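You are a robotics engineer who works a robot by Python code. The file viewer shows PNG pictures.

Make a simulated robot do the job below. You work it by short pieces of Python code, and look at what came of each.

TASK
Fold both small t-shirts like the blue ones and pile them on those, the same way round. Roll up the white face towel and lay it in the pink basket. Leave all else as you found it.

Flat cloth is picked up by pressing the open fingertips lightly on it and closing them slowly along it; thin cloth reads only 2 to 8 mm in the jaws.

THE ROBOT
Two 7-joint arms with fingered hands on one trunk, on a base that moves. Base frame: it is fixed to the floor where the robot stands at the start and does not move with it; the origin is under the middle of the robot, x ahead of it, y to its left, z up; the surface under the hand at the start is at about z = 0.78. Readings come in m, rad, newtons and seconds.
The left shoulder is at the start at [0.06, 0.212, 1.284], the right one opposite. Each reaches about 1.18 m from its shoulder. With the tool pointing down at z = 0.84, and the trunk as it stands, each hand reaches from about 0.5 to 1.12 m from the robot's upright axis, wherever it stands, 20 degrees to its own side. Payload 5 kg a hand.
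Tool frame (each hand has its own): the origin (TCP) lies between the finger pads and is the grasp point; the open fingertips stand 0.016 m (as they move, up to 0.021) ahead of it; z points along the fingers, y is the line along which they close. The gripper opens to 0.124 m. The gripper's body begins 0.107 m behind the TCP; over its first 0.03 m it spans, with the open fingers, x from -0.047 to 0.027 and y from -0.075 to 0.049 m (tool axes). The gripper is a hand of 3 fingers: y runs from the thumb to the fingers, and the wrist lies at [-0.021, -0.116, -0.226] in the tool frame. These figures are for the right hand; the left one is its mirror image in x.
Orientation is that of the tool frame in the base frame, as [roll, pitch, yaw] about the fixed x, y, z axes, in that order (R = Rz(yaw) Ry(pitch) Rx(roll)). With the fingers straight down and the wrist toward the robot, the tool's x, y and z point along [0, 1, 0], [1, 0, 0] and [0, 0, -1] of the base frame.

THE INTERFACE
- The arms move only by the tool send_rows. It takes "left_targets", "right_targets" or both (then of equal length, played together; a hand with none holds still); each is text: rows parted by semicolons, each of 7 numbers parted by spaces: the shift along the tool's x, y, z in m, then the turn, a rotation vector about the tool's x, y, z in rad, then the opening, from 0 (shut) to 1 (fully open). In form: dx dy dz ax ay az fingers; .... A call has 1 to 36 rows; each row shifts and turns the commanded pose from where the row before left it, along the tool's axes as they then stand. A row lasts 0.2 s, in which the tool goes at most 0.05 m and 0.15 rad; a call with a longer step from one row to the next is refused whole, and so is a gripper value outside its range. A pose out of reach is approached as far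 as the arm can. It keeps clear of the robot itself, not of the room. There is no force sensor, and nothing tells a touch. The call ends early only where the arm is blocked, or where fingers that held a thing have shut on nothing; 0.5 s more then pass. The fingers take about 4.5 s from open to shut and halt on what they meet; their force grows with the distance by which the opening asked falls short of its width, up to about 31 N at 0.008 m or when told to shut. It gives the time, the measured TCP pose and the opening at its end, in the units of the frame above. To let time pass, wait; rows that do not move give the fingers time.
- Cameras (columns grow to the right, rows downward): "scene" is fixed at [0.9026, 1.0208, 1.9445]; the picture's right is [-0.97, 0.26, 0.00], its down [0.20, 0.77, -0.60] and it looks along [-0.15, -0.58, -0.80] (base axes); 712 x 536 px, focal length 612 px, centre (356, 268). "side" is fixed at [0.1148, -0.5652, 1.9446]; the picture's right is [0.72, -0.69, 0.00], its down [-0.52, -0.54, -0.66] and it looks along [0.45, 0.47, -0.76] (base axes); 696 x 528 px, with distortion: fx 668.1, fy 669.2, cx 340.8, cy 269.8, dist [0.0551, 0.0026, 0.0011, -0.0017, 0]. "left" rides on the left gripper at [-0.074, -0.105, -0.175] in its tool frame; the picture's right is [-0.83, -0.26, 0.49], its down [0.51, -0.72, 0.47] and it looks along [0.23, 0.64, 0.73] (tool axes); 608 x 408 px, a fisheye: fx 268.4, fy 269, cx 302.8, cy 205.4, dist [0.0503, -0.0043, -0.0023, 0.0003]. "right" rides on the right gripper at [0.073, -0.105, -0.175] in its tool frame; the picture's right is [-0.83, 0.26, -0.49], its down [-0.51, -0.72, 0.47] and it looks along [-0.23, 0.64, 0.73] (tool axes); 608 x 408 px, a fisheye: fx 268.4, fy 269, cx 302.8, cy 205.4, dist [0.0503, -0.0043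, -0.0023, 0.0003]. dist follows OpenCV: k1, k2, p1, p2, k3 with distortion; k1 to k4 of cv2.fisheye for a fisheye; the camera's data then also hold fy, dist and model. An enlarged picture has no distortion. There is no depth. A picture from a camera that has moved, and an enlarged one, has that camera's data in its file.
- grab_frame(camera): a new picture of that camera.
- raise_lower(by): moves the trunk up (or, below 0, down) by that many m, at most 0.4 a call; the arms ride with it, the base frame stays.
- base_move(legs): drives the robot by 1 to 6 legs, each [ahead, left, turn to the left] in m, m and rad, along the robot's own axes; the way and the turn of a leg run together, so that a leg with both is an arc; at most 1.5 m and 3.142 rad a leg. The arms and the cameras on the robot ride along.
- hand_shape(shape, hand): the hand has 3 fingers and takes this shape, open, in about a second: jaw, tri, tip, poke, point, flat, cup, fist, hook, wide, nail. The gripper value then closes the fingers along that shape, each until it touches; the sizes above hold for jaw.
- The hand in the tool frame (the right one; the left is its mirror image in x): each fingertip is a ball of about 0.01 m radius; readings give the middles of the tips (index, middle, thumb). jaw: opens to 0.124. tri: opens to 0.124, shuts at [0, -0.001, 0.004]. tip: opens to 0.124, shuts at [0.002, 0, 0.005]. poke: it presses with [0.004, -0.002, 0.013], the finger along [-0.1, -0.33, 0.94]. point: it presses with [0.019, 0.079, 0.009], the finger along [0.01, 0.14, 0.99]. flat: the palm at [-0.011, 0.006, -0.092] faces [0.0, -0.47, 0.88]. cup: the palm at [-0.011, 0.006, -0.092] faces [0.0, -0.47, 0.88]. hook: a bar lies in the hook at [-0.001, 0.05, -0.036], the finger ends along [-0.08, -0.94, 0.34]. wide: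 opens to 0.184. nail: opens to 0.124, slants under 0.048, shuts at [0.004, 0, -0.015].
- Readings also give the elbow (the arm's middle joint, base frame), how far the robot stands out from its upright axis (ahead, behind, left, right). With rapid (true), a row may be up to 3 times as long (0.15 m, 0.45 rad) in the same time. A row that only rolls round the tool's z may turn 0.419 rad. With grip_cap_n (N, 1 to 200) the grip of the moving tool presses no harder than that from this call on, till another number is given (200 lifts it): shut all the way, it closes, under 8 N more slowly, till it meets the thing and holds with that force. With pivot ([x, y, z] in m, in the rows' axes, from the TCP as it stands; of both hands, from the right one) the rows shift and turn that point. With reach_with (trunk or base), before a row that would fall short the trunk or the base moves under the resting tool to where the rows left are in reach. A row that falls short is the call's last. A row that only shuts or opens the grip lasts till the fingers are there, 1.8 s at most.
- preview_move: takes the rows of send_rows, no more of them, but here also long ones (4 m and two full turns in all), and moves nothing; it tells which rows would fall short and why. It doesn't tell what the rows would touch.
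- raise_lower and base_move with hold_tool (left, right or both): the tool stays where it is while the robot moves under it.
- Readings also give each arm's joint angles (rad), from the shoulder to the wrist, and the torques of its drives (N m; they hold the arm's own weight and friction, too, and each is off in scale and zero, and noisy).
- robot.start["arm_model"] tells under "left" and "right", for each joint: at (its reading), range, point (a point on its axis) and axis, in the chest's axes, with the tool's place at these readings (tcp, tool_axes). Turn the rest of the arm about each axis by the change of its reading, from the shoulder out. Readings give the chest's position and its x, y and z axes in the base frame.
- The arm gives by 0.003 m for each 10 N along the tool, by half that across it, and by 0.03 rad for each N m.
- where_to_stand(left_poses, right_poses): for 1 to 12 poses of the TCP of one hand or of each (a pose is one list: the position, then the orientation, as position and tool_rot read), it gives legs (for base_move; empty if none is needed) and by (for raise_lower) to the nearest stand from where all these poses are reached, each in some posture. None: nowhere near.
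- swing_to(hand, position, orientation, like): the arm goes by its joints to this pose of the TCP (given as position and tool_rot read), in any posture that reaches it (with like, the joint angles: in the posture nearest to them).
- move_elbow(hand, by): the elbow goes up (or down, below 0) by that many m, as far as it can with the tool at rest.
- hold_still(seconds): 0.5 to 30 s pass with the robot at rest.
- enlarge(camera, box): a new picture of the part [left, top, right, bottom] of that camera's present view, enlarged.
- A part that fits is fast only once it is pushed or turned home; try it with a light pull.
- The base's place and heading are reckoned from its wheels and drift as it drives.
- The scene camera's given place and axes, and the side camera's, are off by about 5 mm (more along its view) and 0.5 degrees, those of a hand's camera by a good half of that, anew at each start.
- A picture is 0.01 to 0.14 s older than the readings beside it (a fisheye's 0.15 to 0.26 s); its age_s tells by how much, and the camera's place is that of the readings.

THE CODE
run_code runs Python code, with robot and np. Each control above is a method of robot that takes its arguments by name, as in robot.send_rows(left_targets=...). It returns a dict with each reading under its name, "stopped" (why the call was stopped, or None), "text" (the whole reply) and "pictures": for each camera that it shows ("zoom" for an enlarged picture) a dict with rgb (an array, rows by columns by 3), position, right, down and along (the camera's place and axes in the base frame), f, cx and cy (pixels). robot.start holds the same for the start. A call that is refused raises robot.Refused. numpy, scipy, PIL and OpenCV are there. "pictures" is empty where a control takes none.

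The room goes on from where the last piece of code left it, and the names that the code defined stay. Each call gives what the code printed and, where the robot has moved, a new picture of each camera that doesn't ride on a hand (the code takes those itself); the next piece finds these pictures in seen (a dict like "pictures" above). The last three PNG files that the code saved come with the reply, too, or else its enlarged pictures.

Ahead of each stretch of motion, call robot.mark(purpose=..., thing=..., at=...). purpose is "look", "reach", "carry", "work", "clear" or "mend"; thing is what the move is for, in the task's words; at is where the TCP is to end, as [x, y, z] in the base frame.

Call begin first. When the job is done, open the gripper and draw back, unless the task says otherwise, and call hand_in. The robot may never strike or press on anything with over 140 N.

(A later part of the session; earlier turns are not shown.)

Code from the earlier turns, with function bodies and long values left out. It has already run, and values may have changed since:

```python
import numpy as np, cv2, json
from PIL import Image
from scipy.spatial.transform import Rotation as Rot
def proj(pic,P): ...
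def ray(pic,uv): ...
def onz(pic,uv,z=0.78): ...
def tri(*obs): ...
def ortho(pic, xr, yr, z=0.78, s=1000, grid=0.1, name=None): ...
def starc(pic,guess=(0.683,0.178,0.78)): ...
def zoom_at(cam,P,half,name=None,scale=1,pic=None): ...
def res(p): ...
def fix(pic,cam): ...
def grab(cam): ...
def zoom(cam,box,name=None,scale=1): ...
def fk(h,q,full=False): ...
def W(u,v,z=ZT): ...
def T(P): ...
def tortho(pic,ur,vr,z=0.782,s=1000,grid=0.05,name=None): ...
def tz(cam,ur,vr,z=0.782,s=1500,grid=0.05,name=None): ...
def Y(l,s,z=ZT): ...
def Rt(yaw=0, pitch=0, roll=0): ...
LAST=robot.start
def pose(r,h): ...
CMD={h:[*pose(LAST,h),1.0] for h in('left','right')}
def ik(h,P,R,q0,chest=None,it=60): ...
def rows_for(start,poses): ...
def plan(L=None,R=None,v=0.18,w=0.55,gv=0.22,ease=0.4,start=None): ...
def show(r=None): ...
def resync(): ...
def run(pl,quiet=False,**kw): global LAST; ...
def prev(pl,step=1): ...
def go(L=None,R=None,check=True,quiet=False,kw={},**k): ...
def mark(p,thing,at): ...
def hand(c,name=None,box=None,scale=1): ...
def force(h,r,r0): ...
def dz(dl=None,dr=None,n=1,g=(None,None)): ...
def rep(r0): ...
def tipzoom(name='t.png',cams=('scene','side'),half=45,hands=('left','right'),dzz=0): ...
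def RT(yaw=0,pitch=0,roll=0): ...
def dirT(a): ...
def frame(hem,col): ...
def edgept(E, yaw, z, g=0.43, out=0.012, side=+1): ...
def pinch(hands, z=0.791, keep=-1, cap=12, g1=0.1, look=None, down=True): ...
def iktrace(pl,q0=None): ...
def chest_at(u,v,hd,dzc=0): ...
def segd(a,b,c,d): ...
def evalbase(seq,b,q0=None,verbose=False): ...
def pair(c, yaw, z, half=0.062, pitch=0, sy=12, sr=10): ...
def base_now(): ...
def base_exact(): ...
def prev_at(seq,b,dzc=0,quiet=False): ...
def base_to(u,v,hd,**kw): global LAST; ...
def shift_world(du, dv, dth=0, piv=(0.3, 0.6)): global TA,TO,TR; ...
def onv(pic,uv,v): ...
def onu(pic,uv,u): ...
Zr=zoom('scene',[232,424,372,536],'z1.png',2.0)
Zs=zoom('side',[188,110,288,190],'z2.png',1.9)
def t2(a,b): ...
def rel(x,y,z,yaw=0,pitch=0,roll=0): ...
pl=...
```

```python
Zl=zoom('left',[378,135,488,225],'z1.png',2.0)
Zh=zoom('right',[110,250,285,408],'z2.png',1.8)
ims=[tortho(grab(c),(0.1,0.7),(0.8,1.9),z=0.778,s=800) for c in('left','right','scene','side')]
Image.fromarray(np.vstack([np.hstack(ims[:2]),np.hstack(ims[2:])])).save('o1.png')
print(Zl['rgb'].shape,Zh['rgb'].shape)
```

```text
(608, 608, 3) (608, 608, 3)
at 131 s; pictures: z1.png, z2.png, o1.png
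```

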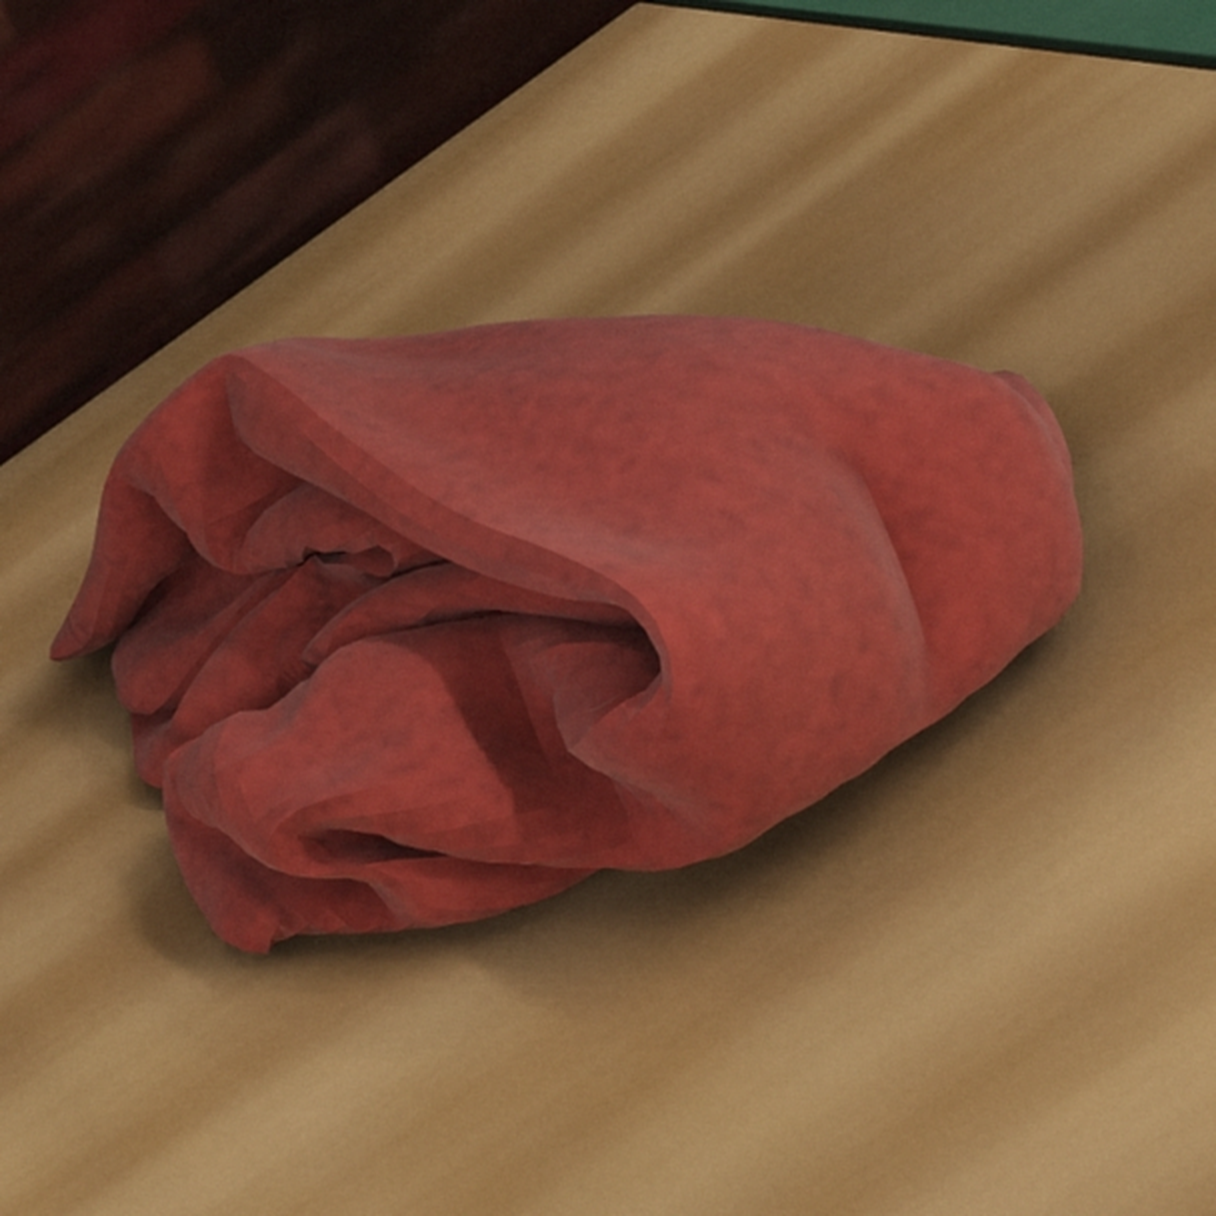

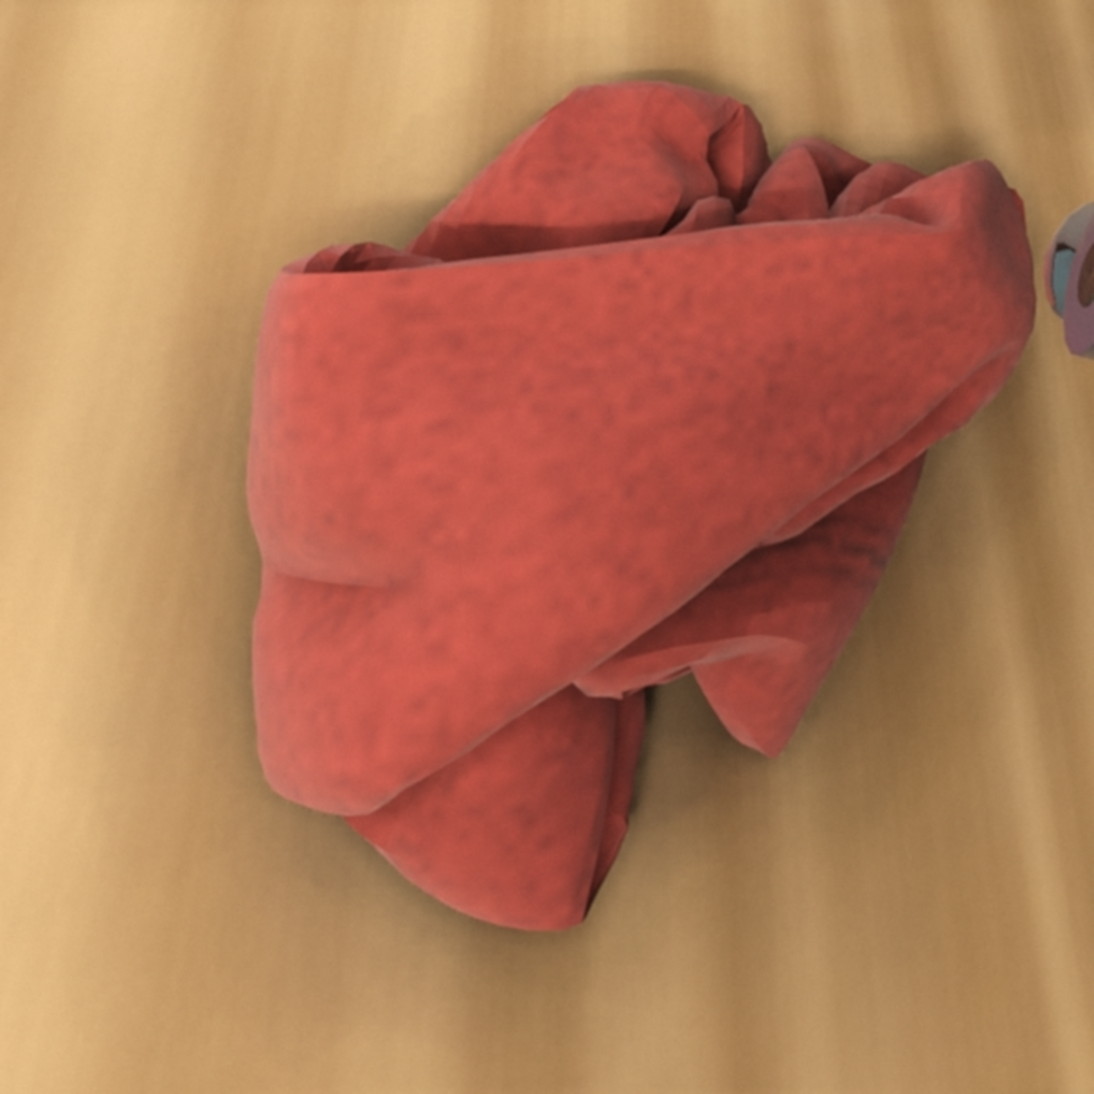

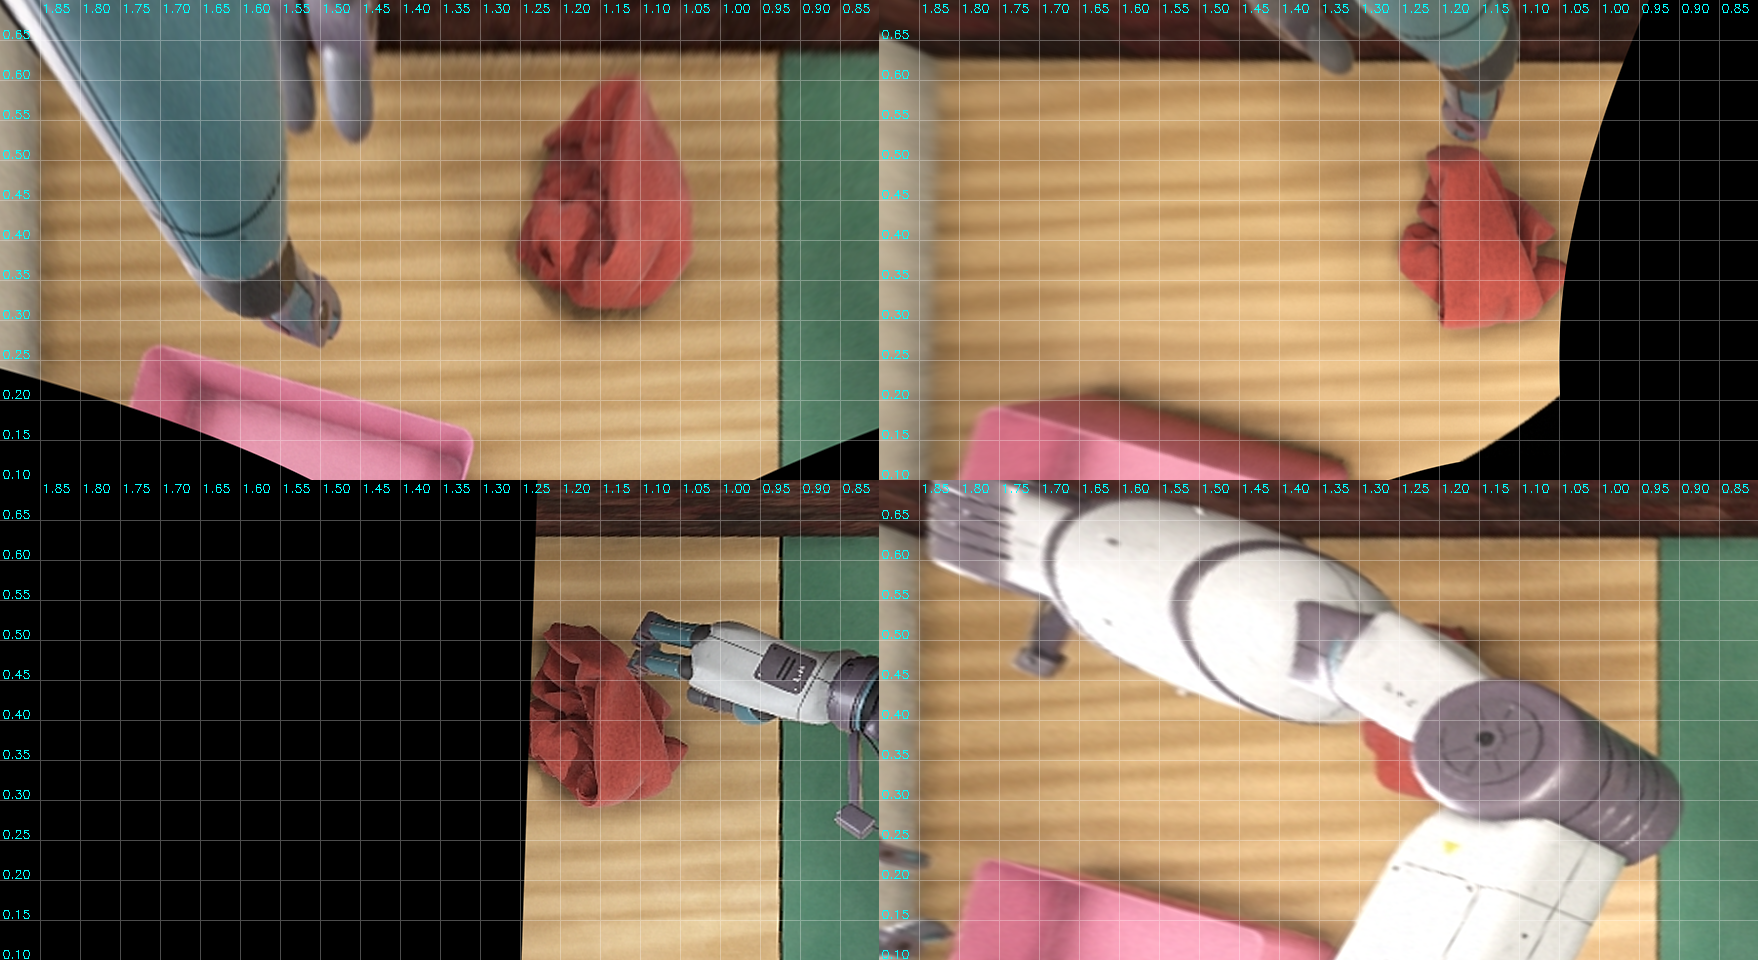

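```python
def t3(a,b):
    P,e=tri((Zr,np.array(a)/2.0),(Zl,np.array(b)/2.0));print(a,b,T(P).round(3),'err %.4f'%e[0],'in right',(proj(Zh,P)*1.8).round());return P
t3((172,1000),(52,658));t3((375,745),(130,487));t3((470,560),(235,357));t3((470,762),(220,570));t3((405,988),(140,708));t3((530,1056),(155,785));t3((830,640),(390,560));t3((255,945),(112,660));t3((1230,600),(640,615));
im=Zr['rgb'][260:536,30:330].astype(float);im=np.clip((im-20)*1.9,0,255).astype(np.uint8)
Image.fromarray(im).resize((1200,1104),Image.LANCZOS).save('z1.png')
```

```text
(172, 1000) (52, 658) [0.505 1.226 0.788] err 0.0003 in right [984. 124.]
(375, 745) (130, 487) [0.461 1.199 0.846] err 0.0014 in right [956. 130.]
(470, 560) (235, 357) [0.442 1.172 0.87 ] err 0.0007 in right [946. 185.]
(470, 762) (220, 570) [0.447 1.194 0.819] err 0.0005 in right [885. 180.]
(405, 988) (140, 708) [0.461 1.225 0.788] err 0.0005 in right [879. 131.]
(530, 1056) (155, 785) [0.438 1.237 0.783] err 0.0001 in right [809. 109.]
(830, 640) (390, 560) [0.379 1.183 0.842] err 0.0021 in right [688. 200.]
(255, 945) (112, 660) [0.49  1.216 0.786] err 0.0002 in right [952. 153.]
(1230, 600) (640, 615) [0.305 1.179 0.854] err 0.0001 in right [356. 219.]
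at 131 s; pictures: z1.png
```

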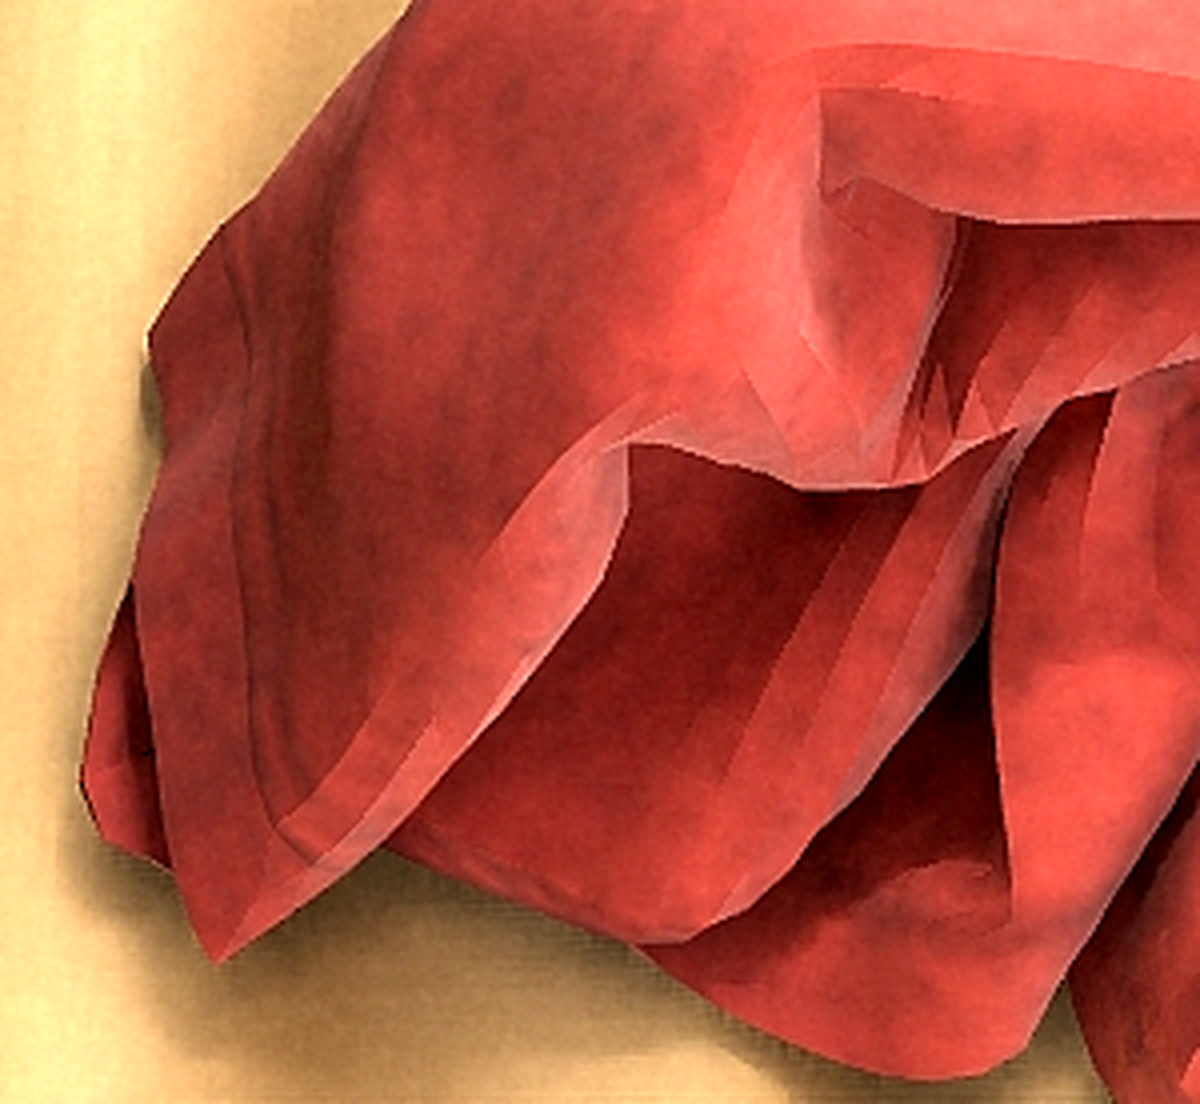

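```python
G=(0.487,1.207)
mark('reach','red t-shirt',W(*G,0.811))
pl=plan(None,[(W(0.48,1.20,0.93),RT(-15,2),0.38),(W(*G,0.88),RT(-25,0),0.38),(W(*G,0.84),)],v=[0.15,0.1,0.06],w=0.6)
ok=prev(pl);iktrace(pl)
if ok:
    run(pl);tipzoom(cams=('scene','left','hand'),half=50,hands=('right',),dzz=-0.02)
    zoom_at('left',W(*G,0.82),40,'z1.png',1.6,pic=grab('left'))
```

```text
19 rows; every row is in reach
right [ 1.61  0.08 -1.42  0.99  0.56 -1.51  1.65] maxerr 0.0001 elbow [0.61 0.4  1.12] wrist [0.9  0.73 1.07]
left T [0.1282 1.4155 1.0305] err [0.5 0.8 0. ] rot 0.000 w 0.0473 tipz [1.0372 1.0373 1.0145] q [1.75, 1.55, -1.54, 2.24, 0.97, -0.49, 0.57]
right T [0.4872 1.208  0.8398] err [ 0.4  1.  -0.2] rot 0.006 w 0.047 tipz [0.8351 0.8348 0.8369] q [1.6, 0.08, -1.4, 0.99, 0.54, -1.51, 1.63]
t 134.8 stopped None
at 135 s; pictures: scene, side, t.png, z1.png
```

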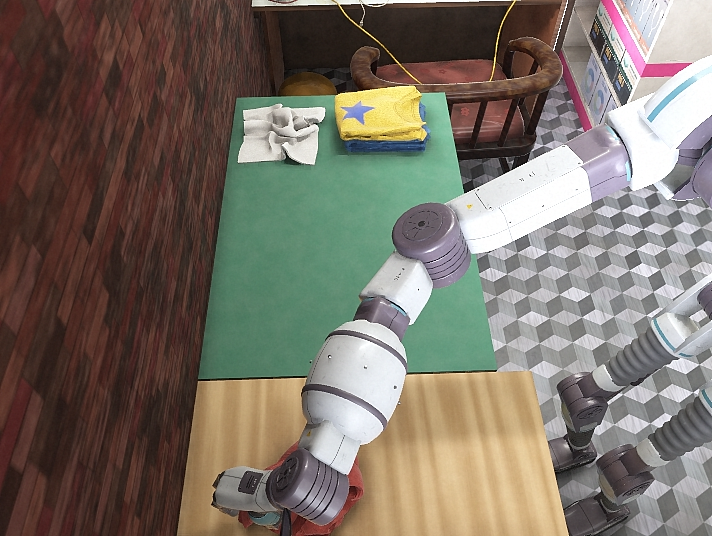

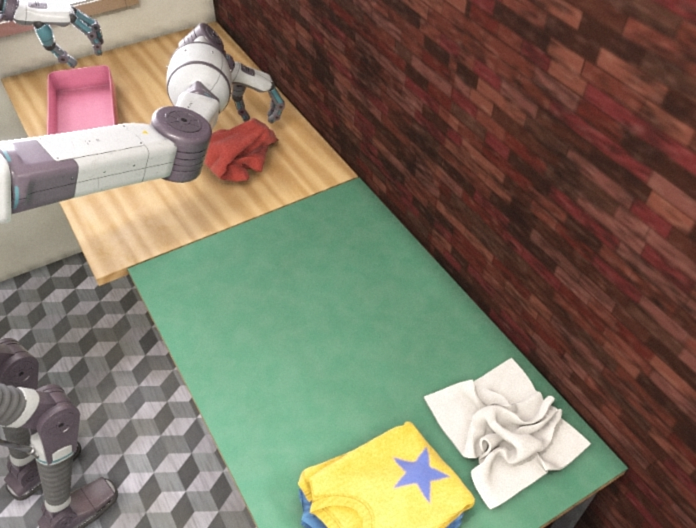

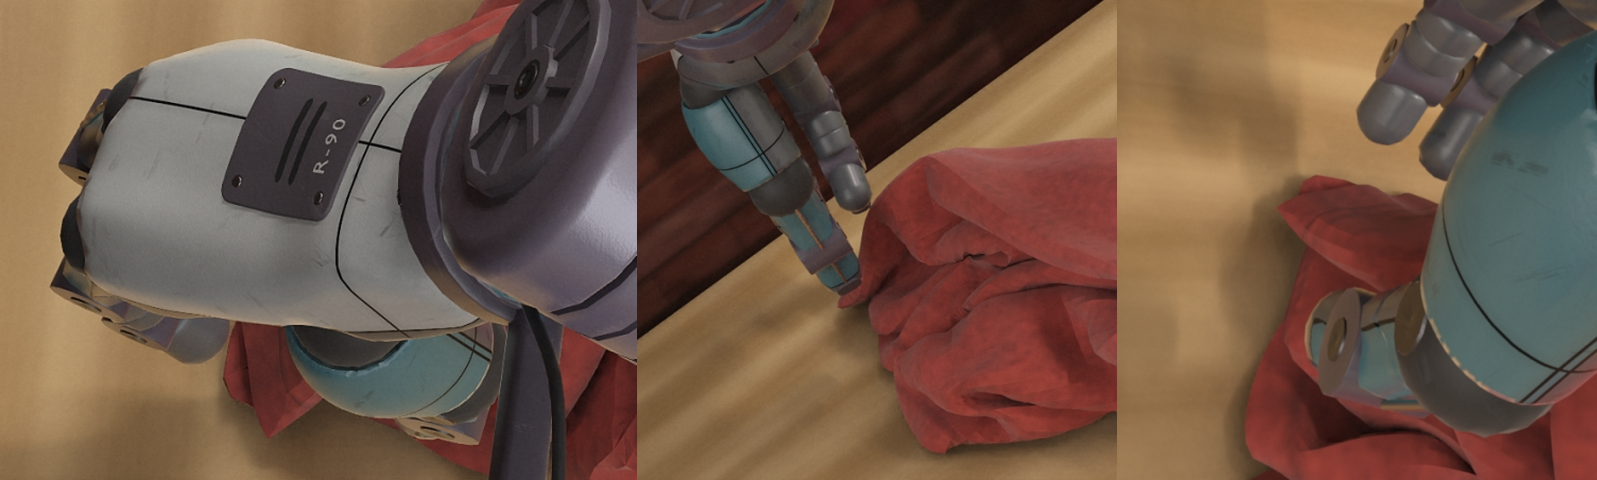

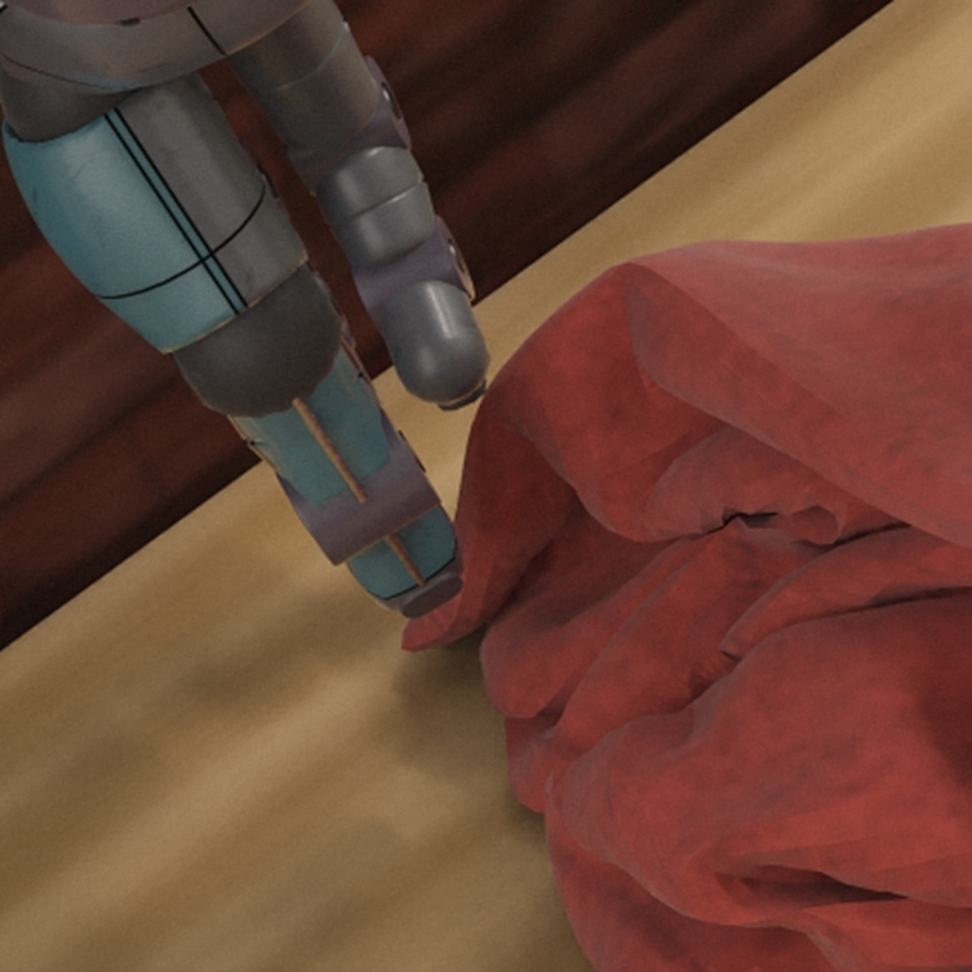

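```python
go(None,[(W(*G,0.811),)],v=0.05,check=False)
p=zoom_at('right',W(*G,0.80),60,pic=grab('right'));im=p['rgb'].copy()
for P in [W(0.505,1.226,0.788),W(0.461,1.199,0.846),W(0.461,1.225,0.788)]:
    cv2.drawMarker(im,tuple(int(x) for x in proj(p,P)),(0,255,0),0,12,1)
q=zoom_at('left',W(*G,0.81),40,pic=grab('left'))
Image.fromarray(np.hstack([im,q['rgb']])).resize((1824,912),Image.LANCZOS).save('z1.png')
```

```text
left T [0.1282 1.4156 1.0304] err [ 0.5  0.9 -0.1] rot 0.000 w 0.0473 tipz [1.0371 1.0372 1.0144] q [1.74, 1.55, -1.54, 2.23, 0.97, -0.49, 0.57]
right T [0.4874 1.2084 0.8106] err [ 0.7  1.3 -0.4] rot 0.006 w 0.047 tipz [0.8059 0.8056 0.8077] q [1.58, 0.06, -1.42, 0.94, 0.53, -1.47, 1.65]
t 136.1 stopped None
at 136 s; pictures: scene, side, z1.png
```

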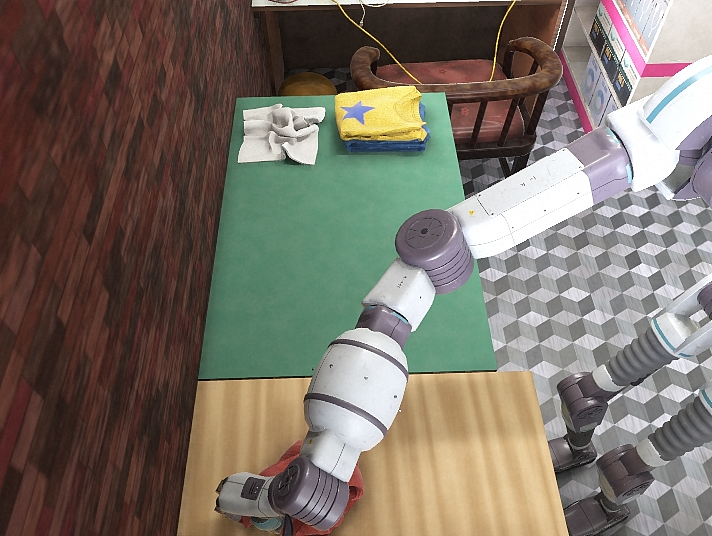

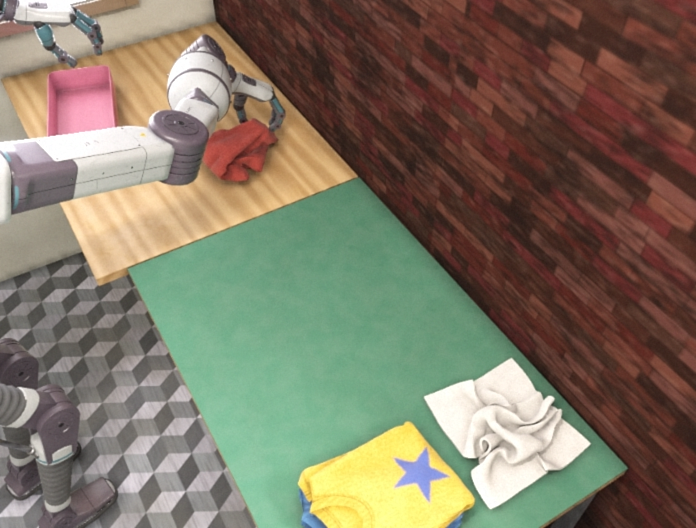

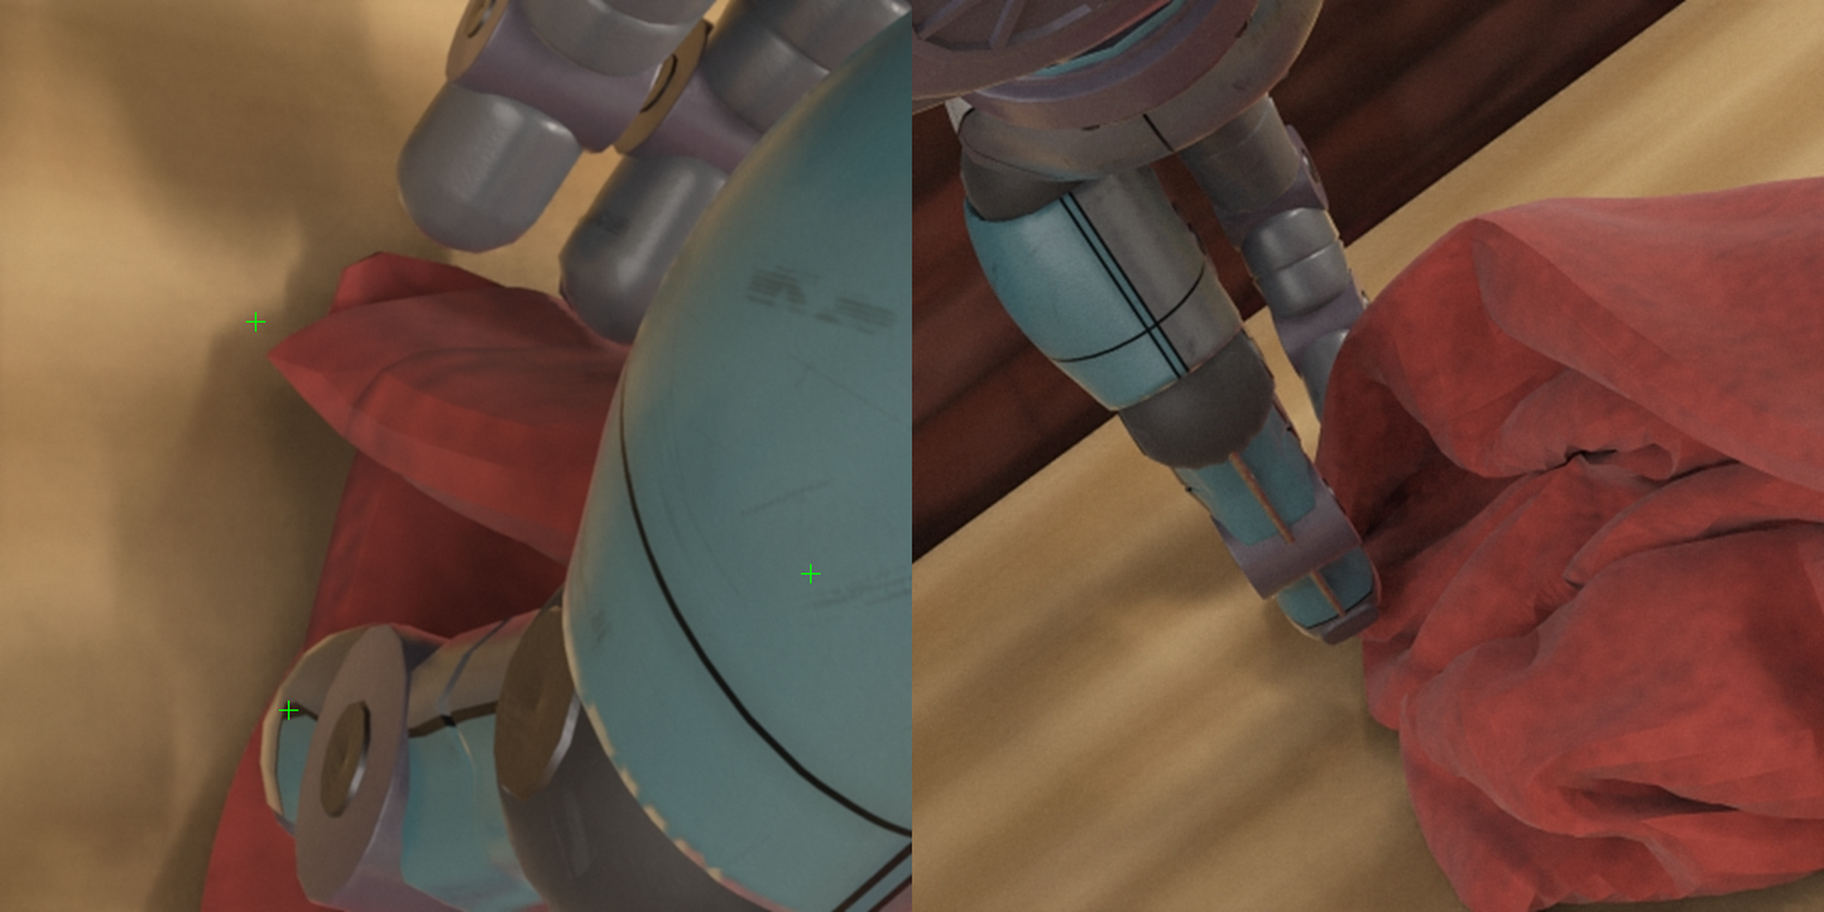

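```python
mark('work','red t-shirt',W(0.488,1.198,0.81))
go(None,[(W(0.488,1.198,0.8095),None,0.1)],gv=0.18,ease=0.01,check=False,quiet=True,kw=dict(grip_cap_n=12))
run({'right':[(CMD['right'][0],CMD['right'][1],0.0)]},grip_cap_n=12)
p=zoom_at('right',pose(LAST,'right')[0],60,pic=grab('right'))
go(None,[(W(0.482,1.195,0.885),)],v=0.08,check=False)
p2=zoom_at('right',pose(LAST,'right')[0],70,pic=grab('right'));q=zoom_at('left',pose(LAST,'right')[0]-[0,0,0.03],50,pic=grab('left'))
Image.fromarray(np.hstack([p['rgb'],p2['rgb'],q['rgb']])).save('z1.png')
```

```text
left T [0.1282 1.4156 1.0305] err [0.5 0.9 0. ] rot 0.001 w 0.0473 tipz [1.0372 1.0373 1.0145] q [1.74, 1.55, -1.54, 2.23, 0.97, -0.49, 0.57]
right T [0.4887 1.1992 0.8088] err [ 0.9  1.1 -0.7] rot 0.006 w 0.0097 tipz [0.8052 0.8056 0.8075] q [1.58, 0.09, -1.42, 0.96, 0.53, -1.47, 1.65]
t 138.8 stopped None
left T [0.1282 1.4156 1.0304] err [ 0.5  0.9 -0.1] rot 0.002 w 0.0473 tipz [1.0371 1.0371 1.0145] q [1.75, 1.55, -1.54, 2.24, 0.97, -0.49, 0.57]
right T [0.4827 1.1958 0.885 ] err [0.9 0.6 0. ] rot 0.006 w 0.0 tipz [0.8803 0.8814 0.8816] q [1.64, 0.13, -1.38, 1.1, 0.57, -1.59, 1.63]
t 140.8 stopped None
at 141 s; pictures: scene, side, z1.png
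```

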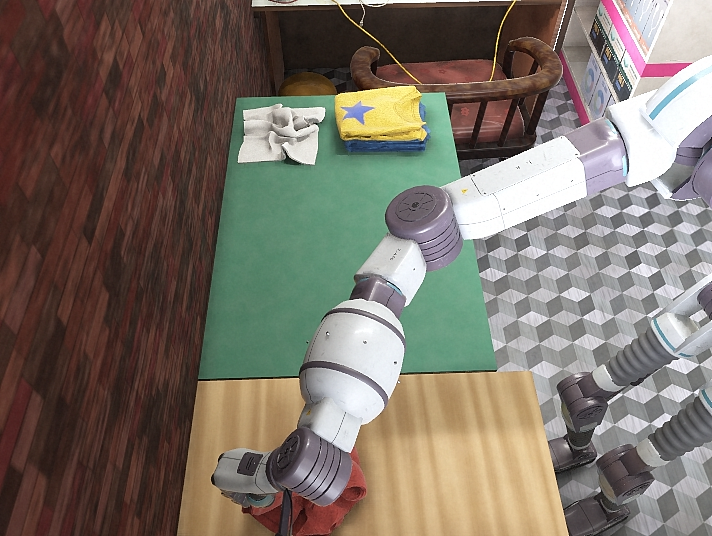

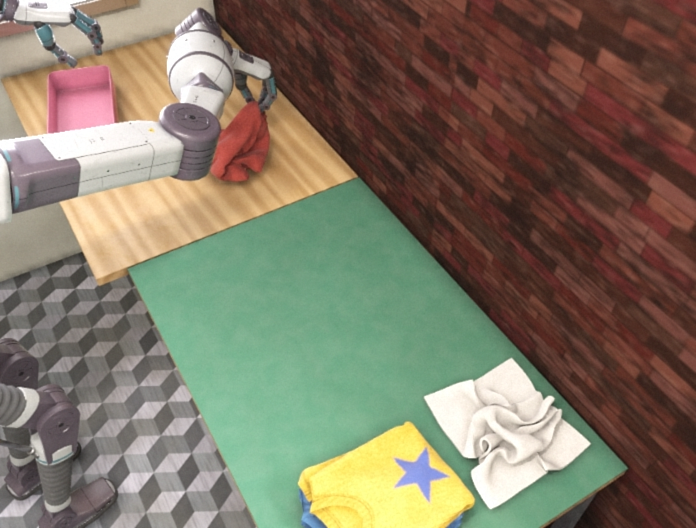

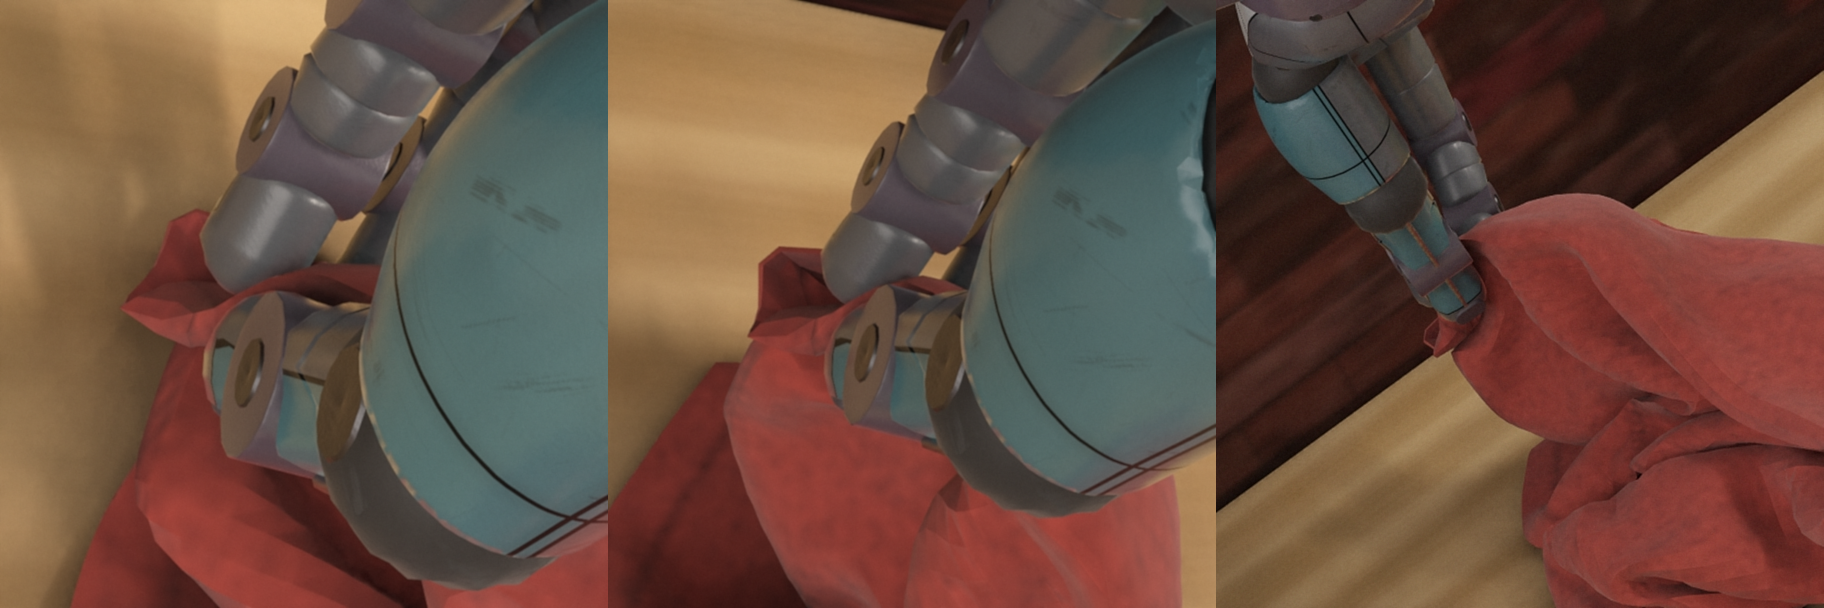

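```python
print(LAST['right_fingertips'])
mark('carry','red t-shirt',W(0.38,1.05,1.41))
pl=plan(None,[(W(0.44,1.17,1.05),RT(-15,12)),(W(0.40,1.13,1.25),RT(0,32)),(W(0.38,1.05,1.41),RT(10,48))],v=0.12,w=0.4)
ok=prev(pl);iktrace(pl)
if ok:
    run(pl);print(LAST['right_fingertips']);hand('left','l.png');hand('right','r.png')
```

```text
[[0.0087, 0.0079, 0.0047], [-0.0158, 0.0066, 0.0037], [0.0, -0.0106, 0.0034]]
26 rows; every row is in reach
right [ 2.13  0.71 -1.3   2.11  0.39 -1.56  1.31] maxerr 0.0000 elbow [0.55 0.12 1.35] wrist [0.62 0.54 1.47]
left T [0.1282 1.4157 1.0304] err [ 0.5  1.  -0.1] rot 0.002 w 0.0473 tipz [1.0371 1.0371 1.0145] q [1.74, 1.55, -1.55, 2.23, 0.97, -0.48, 0.57]
right T [0.3792 1.051  1.4096] err [-0.5  1.1 -0.4] rot 0.001 w 0.0 tipz [1.412  1.412  1.3995] q [2.13, 0.7, -1.3, 2.1, 0.39, -1.57, 1.32]
t 146.9 stopped None
[[0.0078, 0.0078, 0.0051], [-0.0158, 0.0066, 0.0037], [0.0, -0.0106, 0.0034]]
at 147 s; pictures: scene, side, l.png, r.png
```

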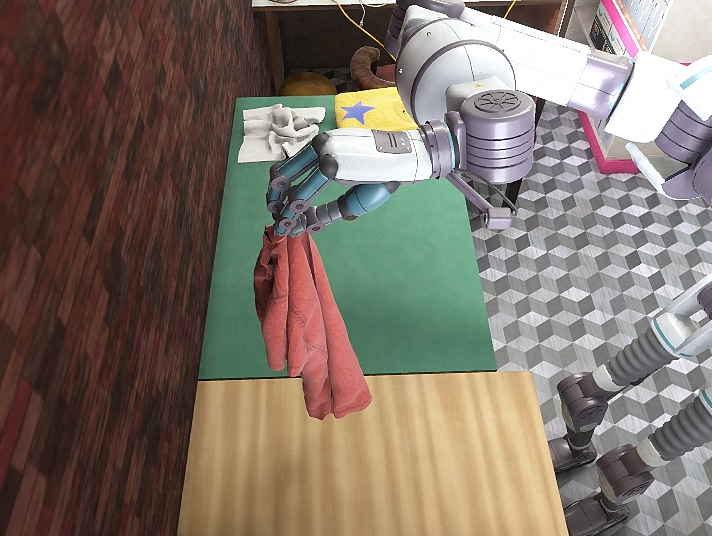

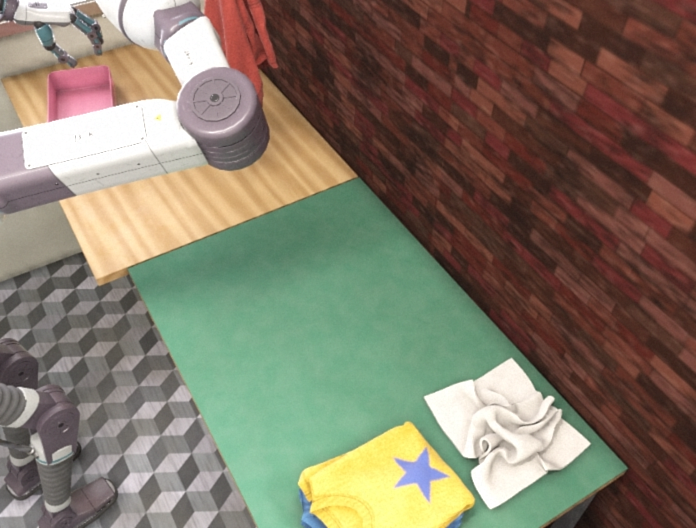

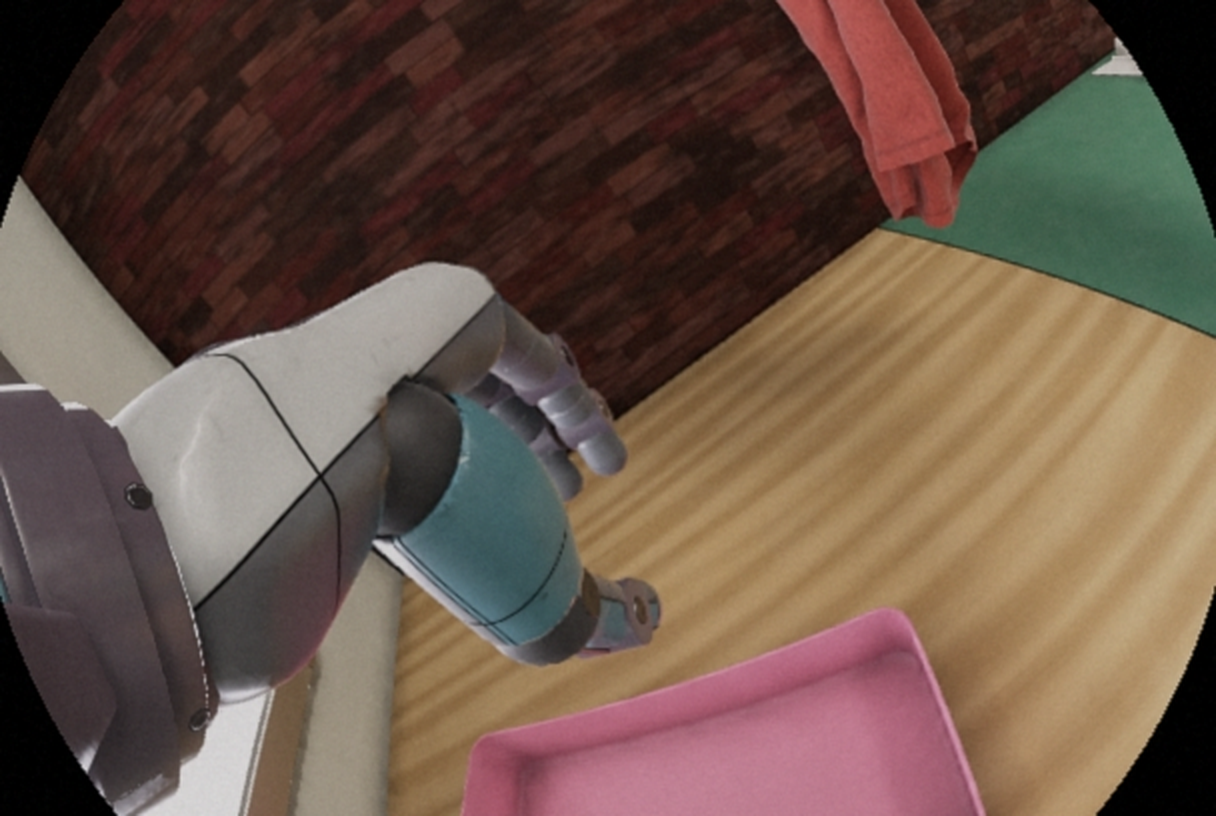

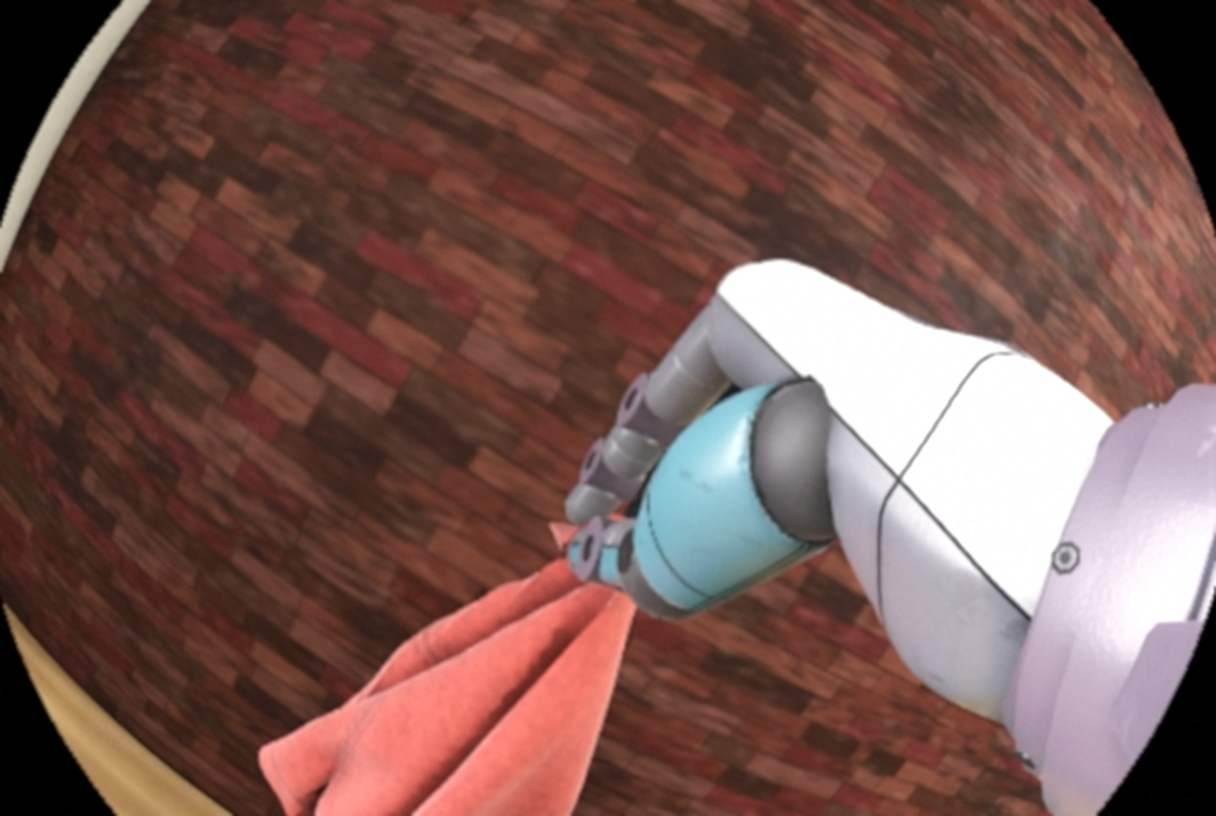

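```python
def zsave(p,name,scale=1.8,gain=1.0):
    im=np.clip(p['rgb'].astype(float)*gain,0,255).astype(np.uint8);Image.fromarray(im).resize((int(im.shape[1]*scale),int(im.shape[0]*scale)),Image.LANCZOS).save(name)
Zr=zoom('scene',[235,215,395,425]);zsave(Zr,'z1.png',2.2,1.15)
Zl=zoom('left',[375,0,505,125]);zsave(Zl,'z2.png',1.8,1.3)
Zs=zoom('side',[185,0,305,115]);zsave(Zs,'z3.png',1.6,1.3)
```

```text
at 149 s; pictures: z1.png, z2.png, z3.png
```

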